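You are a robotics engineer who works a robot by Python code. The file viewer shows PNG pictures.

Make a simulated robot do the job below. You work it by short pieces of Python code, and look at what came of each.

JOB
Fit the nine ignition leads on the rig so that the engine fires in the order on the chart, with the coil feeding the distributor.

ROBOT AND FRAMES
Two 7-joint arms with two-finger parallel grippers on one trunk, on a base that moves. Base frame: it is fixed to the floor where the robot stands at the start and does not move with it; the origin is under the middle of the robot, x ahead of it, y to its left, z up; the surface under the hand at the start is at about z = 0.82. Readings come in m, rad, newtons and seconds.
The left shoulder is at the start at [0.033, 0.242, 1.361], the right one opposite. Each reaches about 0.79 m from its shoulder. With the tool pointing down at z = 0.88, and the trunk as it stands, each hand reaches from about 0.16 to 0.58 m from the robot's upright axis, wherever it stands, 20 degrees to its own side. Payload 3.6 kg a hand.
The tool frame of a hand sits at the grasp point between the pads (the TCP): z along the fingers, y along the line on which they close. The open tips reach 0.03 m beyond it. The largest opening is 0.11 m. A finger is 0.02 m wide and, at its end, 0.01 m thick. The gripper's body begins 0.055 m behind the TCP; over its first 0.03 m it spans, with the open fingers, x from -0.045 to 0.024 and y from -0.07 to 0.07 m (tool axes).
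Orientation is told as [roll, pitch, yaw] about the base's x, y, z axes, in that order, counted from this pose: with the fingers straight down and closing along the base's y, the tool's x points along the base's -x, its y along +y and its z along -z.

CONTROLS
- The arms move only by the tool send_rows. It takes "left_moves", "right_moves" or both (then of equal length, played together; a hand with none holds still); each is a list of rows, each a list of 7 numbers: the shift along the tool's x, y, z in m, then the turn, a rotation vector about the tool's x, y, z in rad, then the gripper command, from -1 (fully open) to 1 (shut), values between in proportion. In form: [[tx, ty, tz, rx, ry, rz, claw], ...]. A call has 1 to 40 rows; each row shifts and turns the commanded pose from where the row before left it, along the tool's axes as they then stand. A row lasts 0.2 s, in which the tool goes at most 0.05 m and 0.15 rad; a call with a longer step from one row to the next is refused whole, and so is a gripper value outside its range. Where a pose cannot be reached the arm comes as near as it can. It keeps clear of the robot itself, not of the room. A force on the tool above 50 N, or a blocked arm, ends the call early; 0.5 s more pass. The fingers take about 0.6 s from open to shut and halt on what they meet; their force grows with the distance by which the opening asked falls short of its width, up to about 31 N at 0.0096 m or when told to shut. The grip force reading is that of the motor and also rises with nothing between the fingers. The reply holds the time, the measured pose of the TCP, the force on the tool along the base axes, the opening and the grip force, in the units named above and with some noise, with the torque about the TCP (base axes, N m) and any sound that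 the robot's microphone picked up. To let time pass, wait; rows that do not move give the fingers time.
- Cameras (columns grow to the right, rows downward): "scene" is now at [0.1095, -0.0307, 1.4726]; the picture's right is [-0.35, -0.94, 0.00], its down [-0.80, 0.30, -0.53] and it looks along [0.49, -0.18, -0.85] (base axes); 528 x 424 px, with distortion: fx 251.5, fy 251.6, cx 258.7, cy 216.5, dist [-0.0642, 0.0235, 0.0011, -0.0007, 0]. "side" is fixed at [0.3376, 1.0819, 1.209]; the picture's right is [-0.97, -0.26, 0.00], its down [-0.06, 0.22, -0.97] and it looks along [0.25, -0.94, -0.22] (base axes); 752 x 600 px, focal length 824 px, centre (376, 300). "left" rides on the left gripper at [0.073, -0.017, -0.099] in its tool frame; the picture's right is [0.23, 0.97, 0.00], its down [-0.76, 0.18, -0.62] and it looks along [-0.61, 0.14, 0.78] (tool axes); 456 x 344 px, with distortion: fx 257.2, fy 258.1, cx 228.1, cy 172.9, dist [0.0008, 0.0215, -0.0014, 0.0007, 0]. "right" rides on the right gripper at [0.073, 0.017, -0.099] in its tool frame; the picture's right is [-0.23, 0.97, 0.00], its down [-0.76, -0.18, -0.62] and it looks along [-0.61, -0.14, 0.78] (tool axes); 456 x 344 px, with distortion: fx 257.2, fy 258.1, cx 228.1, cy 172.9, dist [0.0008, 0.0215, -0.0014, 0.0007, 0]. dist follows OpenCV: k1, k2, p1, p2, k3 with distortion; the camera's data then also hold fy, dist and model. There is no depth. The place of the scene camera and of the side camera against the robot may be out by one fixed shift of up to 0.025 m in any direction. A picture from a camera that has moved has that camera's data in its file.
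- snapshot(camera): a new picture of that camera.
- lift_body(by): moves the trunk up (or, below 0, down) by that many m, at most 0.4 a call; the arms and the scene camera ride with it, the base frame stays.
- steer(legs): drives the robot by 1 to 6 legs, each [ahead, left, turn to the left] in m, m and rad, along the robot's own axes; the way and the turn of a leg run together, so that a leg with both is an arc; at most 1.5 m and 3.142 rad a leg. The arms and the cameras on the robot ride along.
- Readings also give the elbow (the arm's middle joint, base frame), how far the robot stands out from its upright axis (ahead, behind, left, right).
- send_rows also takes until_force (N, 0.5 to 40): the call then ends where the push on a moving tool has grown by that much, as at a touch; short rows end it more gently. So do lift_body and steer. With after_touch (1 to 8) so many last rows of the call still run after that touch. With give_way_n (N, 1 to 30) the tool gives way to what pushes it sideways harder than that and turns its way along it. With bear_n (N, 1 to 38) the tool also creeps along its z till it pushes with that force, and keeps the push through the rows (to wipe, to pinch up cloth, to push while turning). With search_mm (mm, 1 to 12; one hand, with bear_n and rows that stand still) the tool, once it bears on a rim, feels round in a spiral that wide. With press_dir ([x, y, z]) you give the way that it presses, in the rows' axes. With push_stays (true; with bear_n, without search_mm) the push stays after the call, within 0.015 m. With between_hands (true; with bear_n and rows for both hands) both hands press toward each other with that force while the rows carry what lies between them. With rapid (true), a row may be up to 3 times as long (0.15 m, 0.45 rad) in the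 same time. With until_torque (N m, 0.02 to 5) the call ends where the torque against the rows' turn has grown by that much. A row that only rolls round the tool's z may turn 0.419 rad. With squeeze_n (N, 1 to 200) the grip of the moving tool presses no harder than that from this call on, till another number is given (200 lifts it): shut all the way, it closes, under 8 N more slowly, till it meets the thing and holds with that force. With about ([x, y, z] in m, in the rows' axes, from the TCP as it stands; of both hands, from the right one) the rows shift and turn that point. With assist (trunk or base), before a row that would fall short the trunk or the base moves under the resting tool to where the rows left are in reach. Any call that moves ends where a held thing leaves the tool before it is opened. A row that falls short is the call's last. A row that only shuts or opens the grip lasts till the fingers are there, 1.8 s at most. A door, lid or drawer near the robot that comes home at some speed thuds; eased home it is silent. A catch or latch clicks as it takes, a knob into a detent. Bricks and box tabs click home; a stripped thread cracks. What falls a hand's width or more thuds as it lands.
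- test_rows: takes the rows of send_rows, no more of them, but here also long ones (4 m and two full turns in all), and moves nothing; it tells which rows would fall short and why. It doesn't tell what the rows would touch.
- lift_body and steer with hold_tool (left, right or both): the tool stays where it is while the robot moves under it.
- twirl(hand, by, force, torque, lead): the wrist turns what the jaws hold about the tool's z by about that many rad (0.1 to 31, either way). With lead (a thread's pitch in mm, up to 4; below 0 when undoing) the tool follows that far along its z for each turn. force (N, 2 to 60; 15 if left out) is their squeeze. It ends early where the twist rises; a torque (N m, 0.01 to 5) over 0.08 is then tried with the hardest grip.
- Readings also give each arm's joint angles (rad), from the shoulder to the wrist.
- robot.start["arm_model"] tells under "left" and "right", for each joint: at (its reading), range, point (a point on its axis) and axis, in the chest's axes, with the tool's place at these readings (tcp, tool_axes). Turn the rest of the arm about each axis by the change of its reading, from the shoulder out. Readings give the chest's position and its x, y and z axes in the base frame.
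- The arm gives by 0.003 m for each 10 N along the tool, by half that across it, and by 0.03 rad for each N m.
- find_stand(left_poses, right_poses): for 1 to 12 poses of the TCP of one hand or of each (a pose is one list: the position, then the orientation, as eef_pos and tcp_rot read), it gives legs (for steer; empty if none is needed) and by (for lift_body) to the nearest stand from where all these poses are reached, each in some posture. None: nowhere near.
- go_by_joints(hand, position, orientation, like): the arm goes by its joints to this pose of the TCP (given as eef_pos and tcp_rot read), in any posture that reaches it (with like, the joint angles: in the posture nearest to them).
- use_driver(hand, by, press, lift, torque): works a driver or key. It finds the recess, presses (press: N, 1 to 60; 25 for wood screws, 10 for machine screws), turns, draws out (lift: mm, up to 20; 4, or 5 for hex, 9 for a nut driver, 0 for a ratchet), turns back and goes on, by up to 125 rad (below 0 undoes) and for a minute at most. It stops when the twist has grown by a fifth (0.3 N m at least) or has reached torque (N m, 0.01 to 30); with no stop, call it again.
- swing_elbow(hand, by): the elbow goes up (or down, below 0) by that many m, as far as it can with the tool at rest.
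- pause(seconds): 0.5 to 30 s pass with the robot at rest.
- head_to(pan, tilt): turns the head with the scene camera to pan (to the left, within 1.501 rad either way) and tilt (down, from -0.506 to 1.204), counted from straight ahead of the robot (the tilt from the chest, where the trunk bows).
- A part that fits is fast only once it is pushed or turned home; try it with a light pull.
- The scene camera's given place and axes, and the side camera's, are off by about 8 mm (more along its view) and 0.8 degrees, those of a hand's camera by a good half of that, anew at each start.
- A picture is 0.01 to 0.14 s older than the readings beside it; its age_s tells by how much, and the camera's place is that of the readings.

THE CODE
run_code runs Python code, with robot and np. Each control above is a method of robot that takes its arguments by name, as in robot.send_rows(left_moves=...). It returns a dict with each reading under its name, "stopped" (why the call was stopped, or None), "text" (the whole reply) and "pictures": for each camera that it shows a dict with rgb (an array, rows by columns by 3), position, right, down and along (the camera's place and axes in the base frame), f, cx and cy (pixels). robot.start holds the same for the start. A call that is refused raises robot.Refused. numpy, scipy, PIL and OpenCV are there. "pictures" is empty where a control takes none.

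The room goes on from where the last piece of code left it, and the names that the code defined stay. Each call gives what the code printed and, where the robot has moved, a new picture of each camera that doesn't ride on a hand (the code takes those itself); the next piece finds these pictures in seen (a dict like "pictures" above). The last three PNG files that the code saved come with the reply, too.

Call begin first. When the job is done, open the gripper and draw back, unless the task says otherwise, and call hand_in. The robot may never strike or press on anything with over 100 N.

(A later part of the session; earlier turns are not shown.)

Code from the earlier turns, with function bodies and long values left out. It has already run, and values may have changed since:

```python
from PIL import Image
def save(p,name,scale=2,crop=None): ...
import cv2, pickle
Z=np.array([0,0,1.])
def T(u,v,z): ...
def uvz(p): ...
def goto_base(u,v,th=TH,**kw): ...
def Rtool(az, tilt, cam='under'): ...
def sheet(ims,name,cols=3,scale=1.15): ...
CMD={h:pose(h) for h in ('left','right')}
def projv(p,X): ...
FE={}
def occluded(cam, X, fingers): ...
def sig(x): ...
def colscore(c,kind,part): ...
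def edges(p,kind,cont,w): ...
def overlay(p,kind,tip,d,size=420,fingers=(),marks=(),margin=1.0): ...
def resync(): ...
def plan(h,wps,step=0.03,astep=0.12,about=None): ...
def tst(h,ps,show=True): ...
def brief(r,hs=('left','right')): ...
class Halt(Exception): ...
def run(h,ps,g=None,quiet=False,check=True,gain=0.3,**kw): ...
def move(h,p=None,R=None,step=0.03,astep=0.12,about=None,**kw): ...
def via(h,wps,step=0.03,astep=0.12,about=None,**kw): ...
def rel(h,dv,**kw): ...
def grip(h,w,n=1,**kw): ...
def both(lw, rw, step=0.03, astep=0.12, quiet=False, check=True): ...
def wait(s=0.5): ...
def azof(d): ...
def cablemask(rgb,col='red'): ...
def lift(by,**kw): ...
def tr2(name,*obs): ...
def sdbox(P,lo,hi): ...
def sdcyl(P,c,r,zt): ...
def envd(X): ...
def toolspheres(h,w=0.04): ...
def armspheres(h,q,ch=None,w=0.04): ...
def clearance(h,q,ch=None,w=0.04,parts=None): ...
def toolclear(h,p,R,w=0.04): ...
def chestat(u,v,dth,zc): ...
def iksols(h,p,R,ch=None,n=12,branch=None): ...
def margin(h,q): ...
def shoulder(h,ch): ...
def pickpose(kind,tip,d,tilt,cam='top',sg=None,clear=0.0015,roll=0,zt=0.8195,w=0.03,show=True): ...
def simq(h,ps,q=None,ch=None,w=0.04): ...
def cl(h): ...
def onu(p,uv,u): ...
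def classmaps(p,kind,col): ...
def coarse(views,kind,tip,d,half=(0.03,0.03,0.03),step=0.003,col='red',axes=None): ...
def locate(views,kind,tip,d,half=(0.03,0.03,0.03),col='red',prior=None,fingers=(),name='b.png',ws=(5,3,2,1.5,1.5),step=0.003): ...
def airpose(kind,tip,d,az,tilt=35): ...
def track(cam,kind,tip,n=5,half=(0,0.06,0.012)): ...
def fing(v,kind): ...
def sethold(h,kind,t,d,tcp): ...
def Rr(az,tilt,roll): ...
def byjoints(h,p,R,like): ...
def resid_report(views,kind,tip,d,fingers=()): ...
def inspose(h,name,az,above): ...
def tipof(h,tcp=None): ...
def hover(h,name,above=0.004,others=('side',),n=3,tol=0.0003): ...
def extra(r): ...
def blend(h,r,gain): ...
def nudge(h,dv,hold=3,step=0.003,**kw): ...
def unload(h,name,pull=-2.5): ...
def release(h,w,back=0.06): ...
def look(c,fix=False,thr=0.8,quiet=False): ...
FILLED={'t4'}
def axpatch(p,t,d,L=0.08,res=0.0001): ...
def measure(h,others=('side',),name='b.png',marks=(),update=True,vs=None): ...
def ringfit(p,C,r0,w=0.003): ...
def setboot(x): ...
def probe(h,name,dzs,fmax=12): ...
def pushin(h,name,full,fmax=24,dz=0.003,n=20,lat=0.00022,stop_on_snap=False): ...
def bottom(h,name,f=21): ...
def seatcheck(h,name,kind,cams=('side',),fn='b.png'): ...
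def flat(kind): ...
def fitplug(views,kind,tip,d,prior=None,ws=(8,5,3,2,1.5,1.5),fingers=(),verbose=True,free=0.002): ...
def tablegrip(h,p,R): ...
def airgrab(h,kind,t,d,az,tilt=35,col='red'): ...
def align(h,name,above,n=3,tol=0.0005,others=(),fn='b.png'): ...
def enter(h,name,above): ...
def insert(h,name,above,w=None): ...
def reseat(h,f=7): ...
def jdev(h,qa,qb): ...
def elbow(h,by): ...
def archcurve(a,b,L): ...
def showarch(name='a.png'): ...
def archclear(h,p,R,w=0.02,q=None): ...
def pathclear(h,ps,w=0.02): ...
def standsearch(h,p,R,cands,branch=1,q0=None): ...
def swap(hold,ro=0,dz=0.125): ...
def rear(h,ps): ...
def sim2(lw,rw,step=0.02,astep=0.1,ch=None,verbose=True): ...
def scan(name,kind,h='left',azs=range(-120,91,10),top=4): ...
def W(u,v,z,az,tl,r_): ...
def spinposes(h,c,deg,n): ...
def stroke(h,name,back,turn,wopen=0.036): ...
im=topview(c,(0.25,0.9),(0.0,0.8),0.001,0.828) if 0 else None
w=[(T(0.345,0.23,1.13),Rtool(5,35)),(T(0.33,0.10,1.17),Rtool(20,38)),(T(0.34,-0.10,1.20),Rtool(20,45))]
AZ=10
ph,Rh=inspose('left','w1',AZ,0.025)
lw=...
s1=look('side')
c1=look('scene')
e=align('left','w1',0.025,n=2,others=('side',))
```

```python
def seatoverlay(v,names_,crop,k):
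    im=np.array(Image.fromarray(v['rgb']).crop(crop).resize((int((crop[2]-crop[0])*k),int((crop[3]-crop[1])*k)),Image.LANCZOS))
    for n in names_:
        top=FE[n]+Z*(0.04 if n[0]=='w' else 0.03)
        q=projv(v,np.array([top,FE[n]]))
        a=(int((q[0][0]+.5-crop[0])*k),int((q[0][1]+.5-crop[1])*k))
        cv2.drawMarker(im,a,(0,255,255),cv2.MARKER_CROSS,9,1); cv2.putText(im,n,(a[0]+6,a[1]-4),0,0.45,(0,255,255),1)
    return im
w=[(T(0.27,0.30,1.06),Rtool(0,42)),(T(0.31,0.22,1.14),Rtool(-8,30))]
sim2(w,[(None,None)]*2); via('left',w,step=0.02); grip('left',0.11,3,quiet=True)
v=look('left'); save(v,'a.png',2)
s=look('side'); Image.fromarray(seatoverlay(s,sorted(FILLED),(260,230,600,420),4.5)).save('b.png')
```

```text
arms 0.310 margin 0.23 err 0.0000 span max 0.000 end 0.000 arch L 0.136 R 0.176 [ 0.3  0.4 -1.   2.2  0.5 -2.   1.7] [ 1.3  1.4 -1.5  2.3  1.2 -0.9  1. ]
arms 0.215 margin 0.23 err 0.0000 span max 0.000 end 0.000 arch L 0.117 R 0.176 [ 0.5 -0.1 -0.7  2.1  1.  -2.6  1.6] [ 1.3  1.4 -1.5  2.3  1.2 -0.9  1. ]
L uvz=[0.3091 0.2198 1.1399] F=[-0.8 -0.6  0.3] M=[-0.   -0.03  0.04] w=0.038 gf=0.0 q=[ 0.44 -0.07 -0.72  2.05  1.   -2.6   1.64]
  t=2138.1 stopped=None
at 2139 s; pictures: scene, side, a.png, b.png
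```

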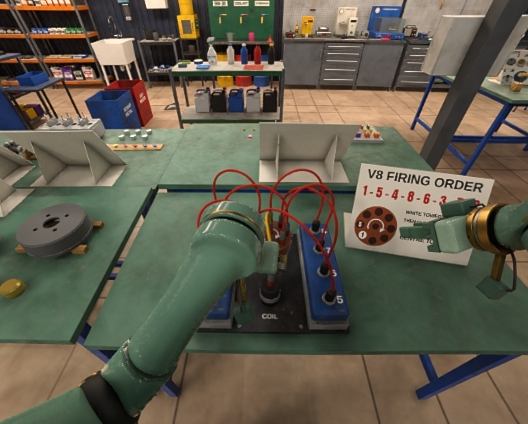

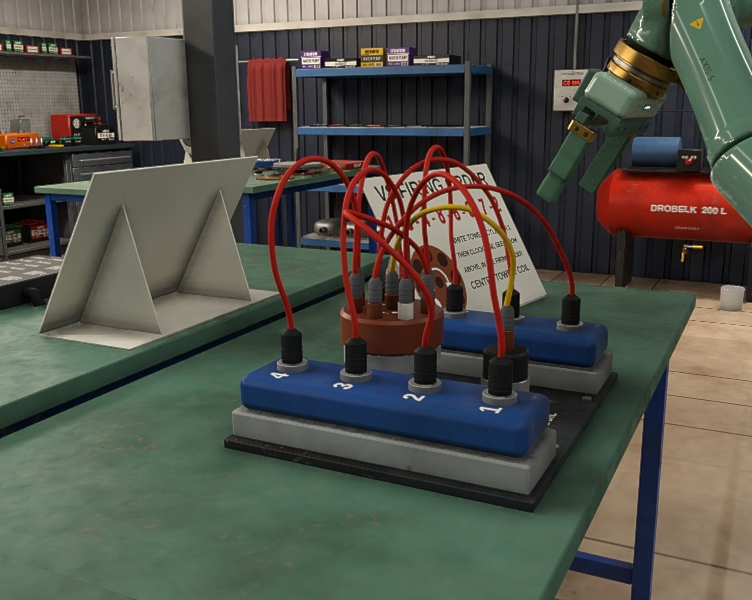

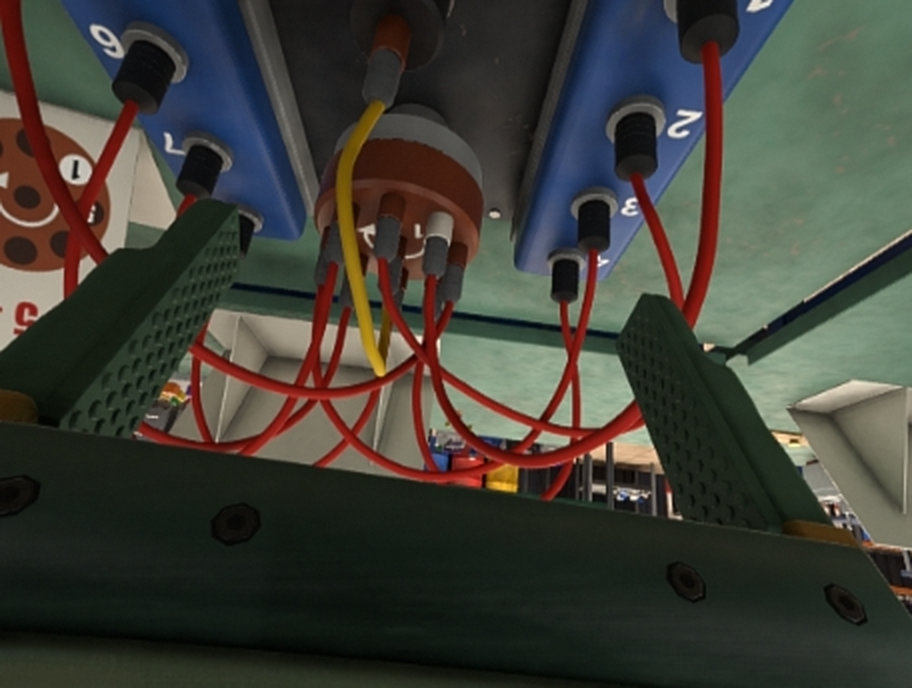

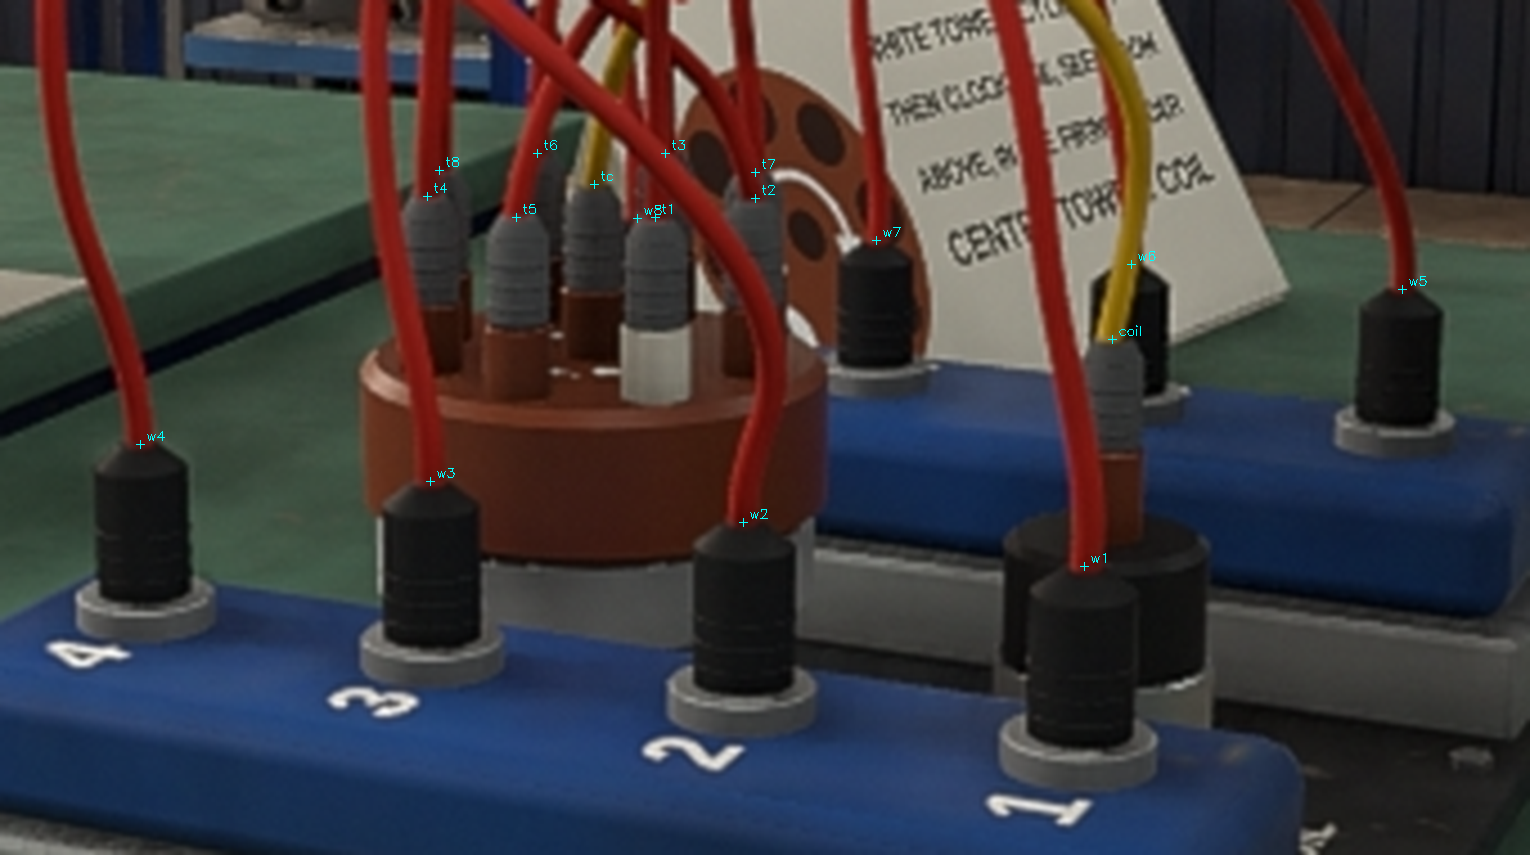

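```python
w=[(T(0.30,0.32,1.18),Rtool(-10,45)),(T(0.30,0.45,1.22),Rtool(-10,60))]
sim2(w,[(None,None)]*2); via('left',w,step=0.025,quiet=True)
w=[(T(0.42,-0.12,1.13),Rtool(45,35)),(T(0.475,-0.085,1.06),Rtool(62,32))]
sim2([(None,None)]*2,w); simq('right',plan('right',w),w=0.08)
grip('right',0.08,3,quiet=True); via('right',w,step=0.02)
v=look('right')
im=seatoverlay(v,['t3','t6','t7','t8','t2','tc','w8','w7','w6'],(60,20,400,240),4.2); Image.fromarray(im).save('a.png')
```

```text
arms 0.231 margin 0.08 err 0.0000 span max 0.000 end 0.000 arch L 0.128 R 0.176 [ 0.4  0.3 -0.6  2.4  0.9 -2.3  1.5] [ 1.3  1.4 -1.5  2.3  1.2 -0.9  1. ]
arms 0.338 margin 0.03 err 0.0268 span max 0.000 end 0.000 arch L 0.197 R 0.176 [ 0.1  0.9 -0.2  2.5  0.9 -1.4  1.1] [ 1.3  1.4 -1.5  2.3  1.2 -0.9  1. ]
TEST left 11 left hand would fall short: row 8, 9, 10, 11 (row 8: joint 4 at its end (1 is at the shoulder); short by 0.024 m and 0.052 rad; the last pose is in reach with the trunk moved by 0.05 m; with assist the robot looks for a place from which the rows are in reach)
Traceback (most recent call last):
  File "code187", line 3, in <module>
    sim2(w,[(None,None)]*2); via('left',w,step=0.025,quiet=True)
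                             ~~~^^^^^^^^^^^^^^^^^^^^^^^^^^^^^^^^
  File "code18", line 40, in via
    def via(h,wps,step=0.03,astep=0.12,about=None,**kw): return run(h,plan(h,wps,step,astep,about),**kw)
                                                                ~~~^^^^^^^^^^^^^^^^^^^^^^^^^^^^^^^^^^^^^
  File "code18", line 28, in run
    if check and not tst(h,ps): raise Halt('not in reach')
                                ^^^^^^^^^^^^^^^^^^^^^^^^^^
Halt: not in reach
at 2139 s; pictures: scene, side
```

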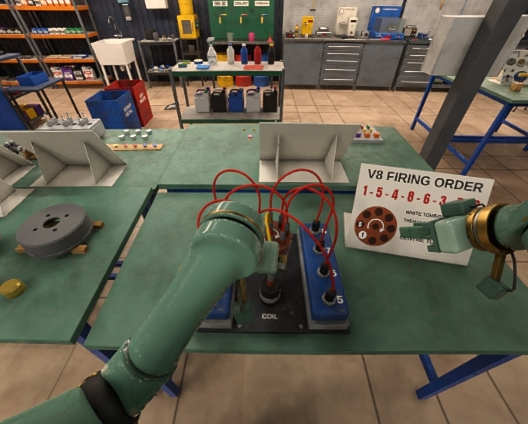

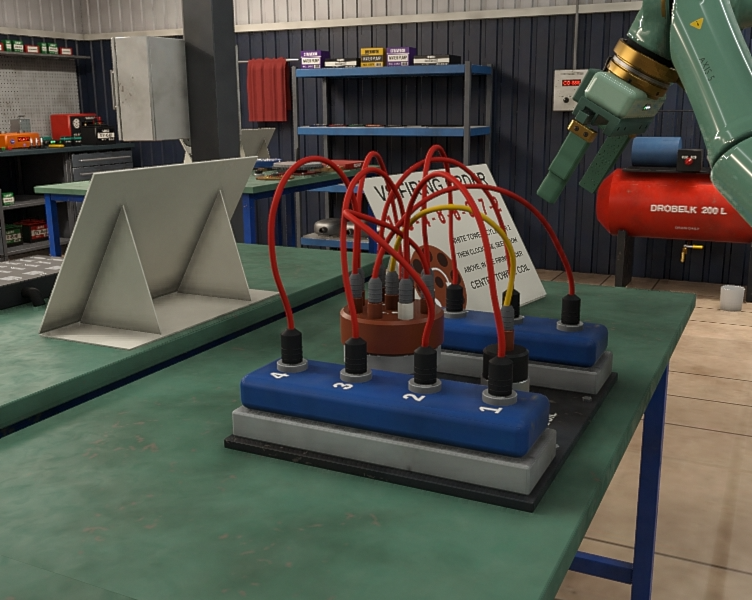

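```python
w=[(T(0.35,0.28,1.24),Rtool(-10,42)),(T(0.40,0.47,1.34),Rtool(-5,62))]
sim2(w,[(None,None)]*2); via('left',w,step=0.025,quiet=True)
w=[(T(0.42,-0.12,1.13),Rtool(45,35)),(T(0.475,-0.085,1.06),Rtool(62,32))]
sim2([(None,None)]*2,w); simq('right',plan('right',w),w=0.08)
grip('right',0.08,3,quiet=True); via('right',w,step=0.02)
v=look('right')
im=seatoverlay(v,['t3','t6','t7','t8','t2','tc','w8','w7','w6'],(60,20,400,240),4.2); Image.fromarray(im).save('a.png')
```

```text
arms 0.223 margin 0.15 err 0.0000 span max 0.000 end 0.000 arch L 0.124 R 0.176 [ 0.6 -0.  -0.5  2.2  1.1 -2.7  1.5] [ 1.3  1.4 -1.5  2.3  1.2 -0.9  1. ]
arms 0.294 margin 0.17 err 0.0000 span max 0.000 end 0.000 arch L 0.187 R 0.176 [ 0.6  0.4 -0.   2.3  1.2 -2.2  1. ] [ 1.3  1.4 -1.5  2.3  1.2 -0.9  1. ]
arms 0.447 margin 0.23 err 0.0000 span max 0.000 end 0.000 arch L 0.284 R 0.128 [ 0.6  0.4 -0.1  2.3  1.1 -2.1  1. ] [ 1.3  1.1 -1.5  1.6  1.9 -0.9 -0.1]
arms 0.432 margin 0.23 err 0.0000 span max 0.000 end 0.000 arch L 0.284 R 0.077 [ 0.6  0.4 -0.1  2.3  1.1 -2.1  1. ] [ 1.2  0.8 -1.5  1.1  2.1 -1.1 -0.7]
sim right clear (0.054, 'arch6a', 'hand') margin 0.37 err 0.0001 q [ 1.21  0.79 -1.46  1.12  2.15 -1.08 -0.66]
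R uvz=[ 0.4745 -0.0851  1.0597] F=[ 0.2 -0.7 -0.5] M=[-0.03 -0.01 -0.02] w=0.0797 gf=0.1 q=[ 1.21  0.78 -1.45  1.13  2.14 -1.09 -0.65]
  t=2146.5 stopped=None
at 2146 s; pictures: scene, side, a.png
```

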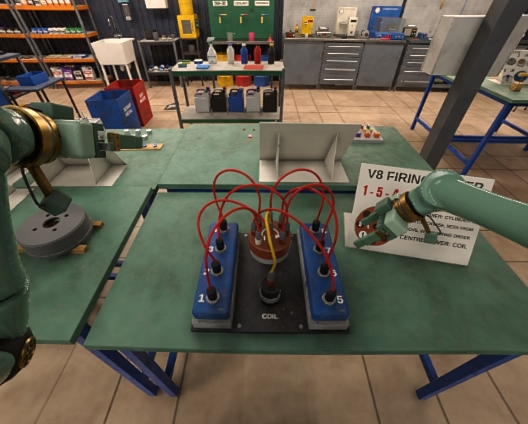

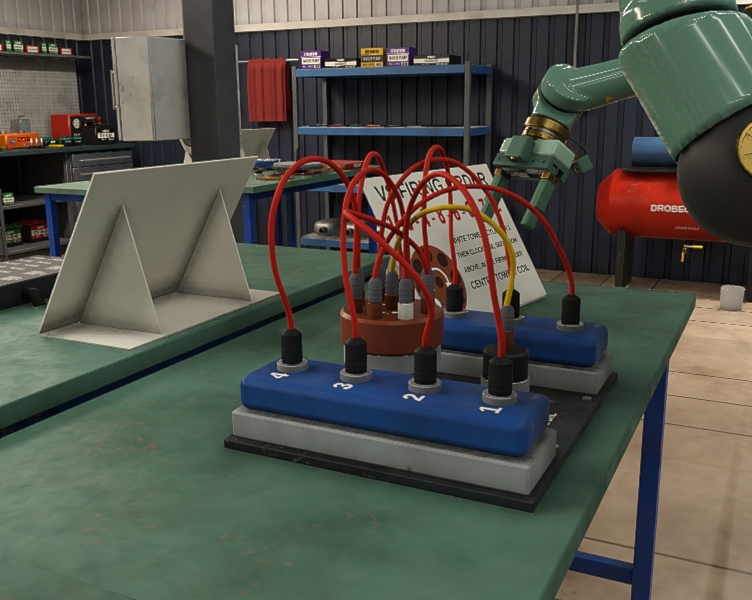

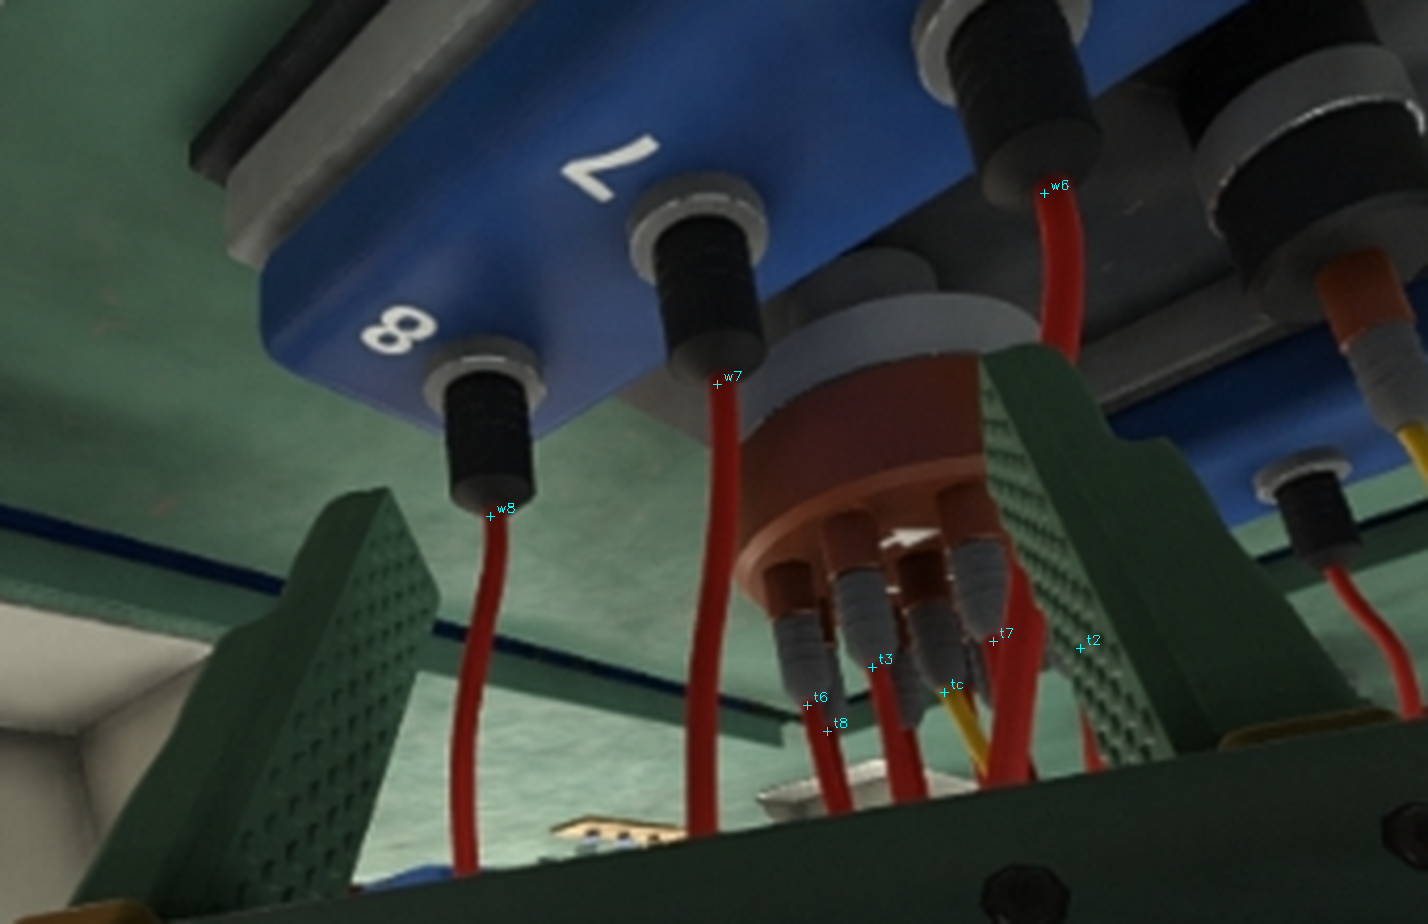

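```python
w=[(T(0.42,-0.13,1.14),Rtool(45,35)),(T(0.36,-0.16,1.22),Rtool(15,45)),(T(0.38,-0.13,1.34),Rtool(10,62))]
sim2([(None,None)]*3,w); via('right',w,step=0.025,quiet=True)
grip('right',0.11,3,quiet=True); grip('left',0.11,3,quiet=True)
r=wait(10); brief(r)
c=look('scene'); s=look('side')
Image.fromarray(c['rgb']).crop((170,150,510,350)).resize((1530,900),Image.LANCZOS).save('a.png')
s0=robot.start['pictures']['side']['rgb']
sheet([s0,s['rgb']],'b.png',2,1.0)
cl('left'); cl('right')
```

```text
arms 0.435 margin 0.23 err 0.0000 span max 0.000 end 0.000 arch L 0.284 R 0.086 [ 0.6  0.4 -0.1  2.3  1.2 -2.2  1. ] [ 1.3  1.2 -1.5  1.6  1.9 -1.  -0.1]
arms 0.449 margin 0.23 err 0.0000 span max 0.000 end 0.000 arch L 0.284 R 0.152 [ 0.6  0.4 -0.1  2.3  1.2 -2.2  1. ] [ 1.4  1.5 -1.5  2.2  1.3 -0.9  0.8]
arms 0.455 margin 0.23 err 0.0000 span max 0.000 end 0.000 arch L 0.284 R 0.224 [ 0.6  0.4 -0.1  2.3  1.2 -2.2  1. ] [ 1.5  1.5 -1.3  2.3  1.2 -1.   1.2]
L uvz=[0.4003 0.4705 1.3402] F=[-0.1  0.9  0.2] M=[ 0.02  0.   -0.04] w=0.1095 gf=0.1 q=[ 0.64  0.39 -0.06  2.28  1.15 -2.16  1.02]
R uvz=[ 0.3799 -0.1307  1.34  ] F=[-0.4 -0.6  0.1] M=[ 0.03 -0.03  0.03] w=0.1098 gf=0.1 q=[ 1.49  1.46 -1.31  2.27  1.16 -1.02  1.16]
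  t=2161.9 stopped=None 
clear left (0.258, 'arch3b', 'hand') (0.275, 'lbench', 'upper') chest z 1.3894
clear right (0.237, 'arch6b', 'hand') (0.36, 'arch6b', 'wrist') chest z 1.3894
at 2162 s; pictures: scene, side, a.png, b.png
```

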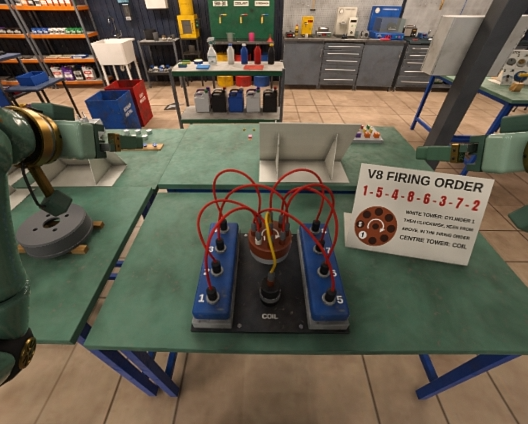

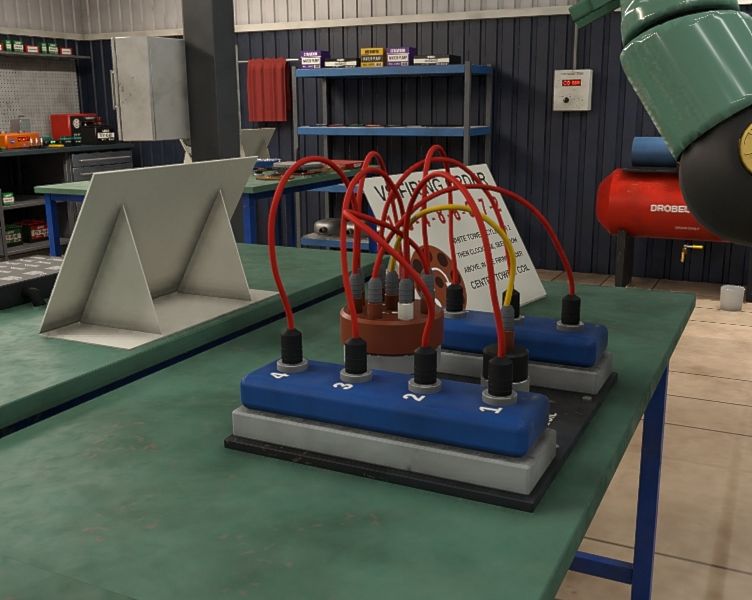

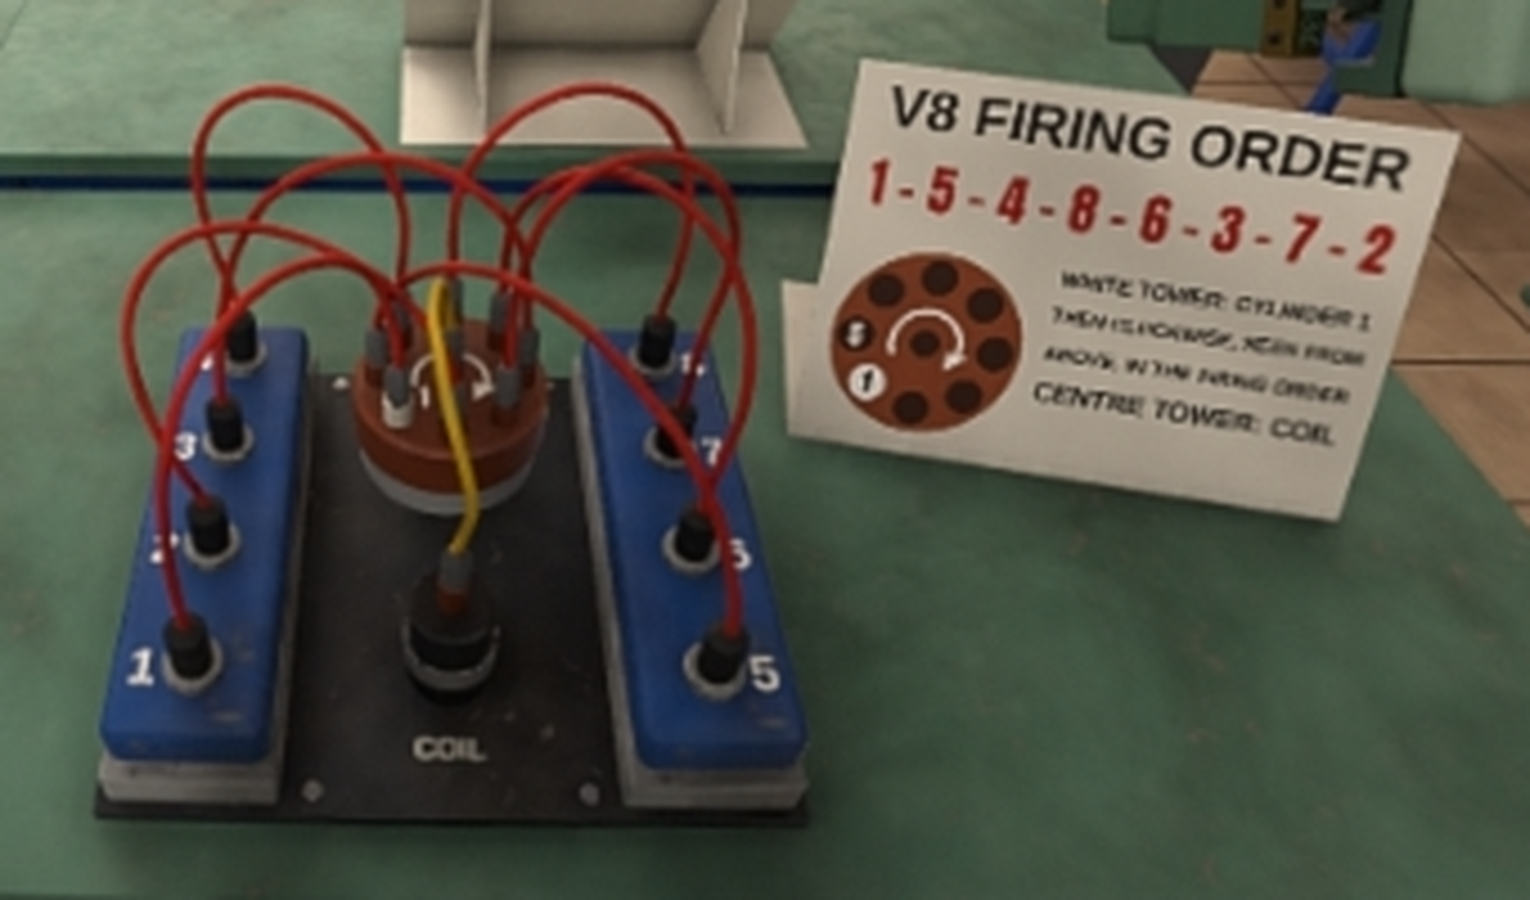

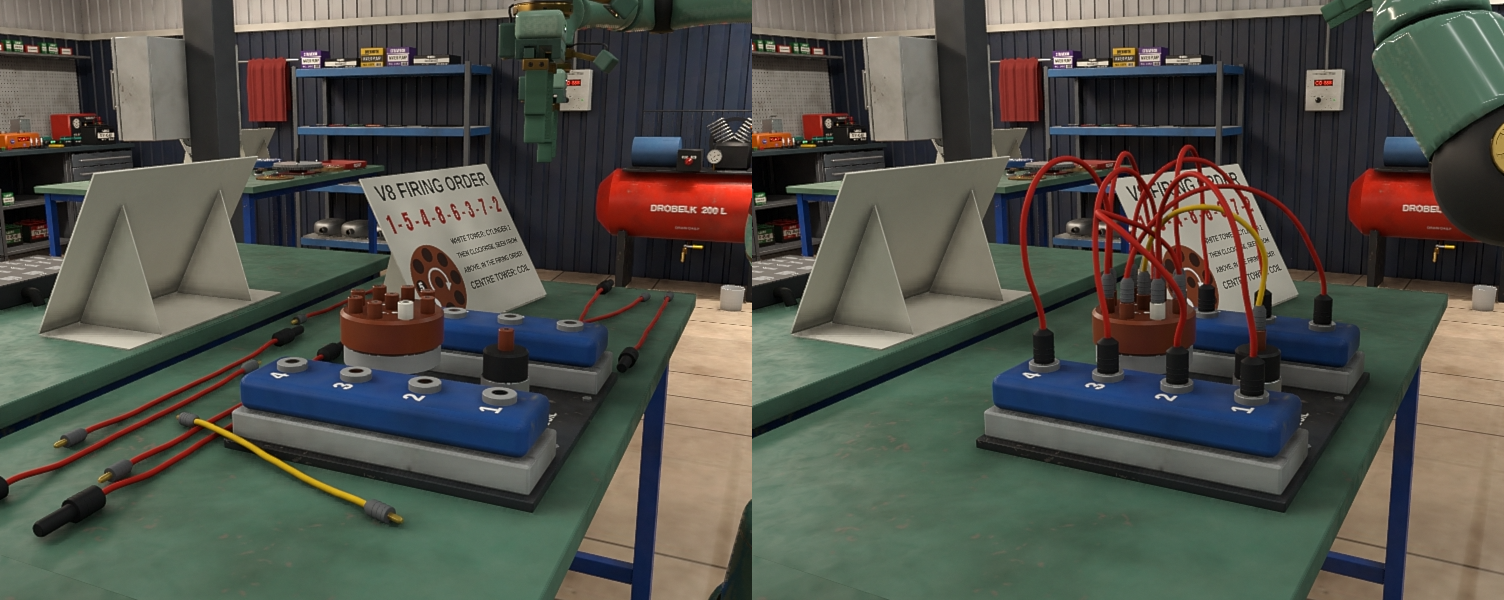

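Request:
hand_in()

```text
Handed in.
```

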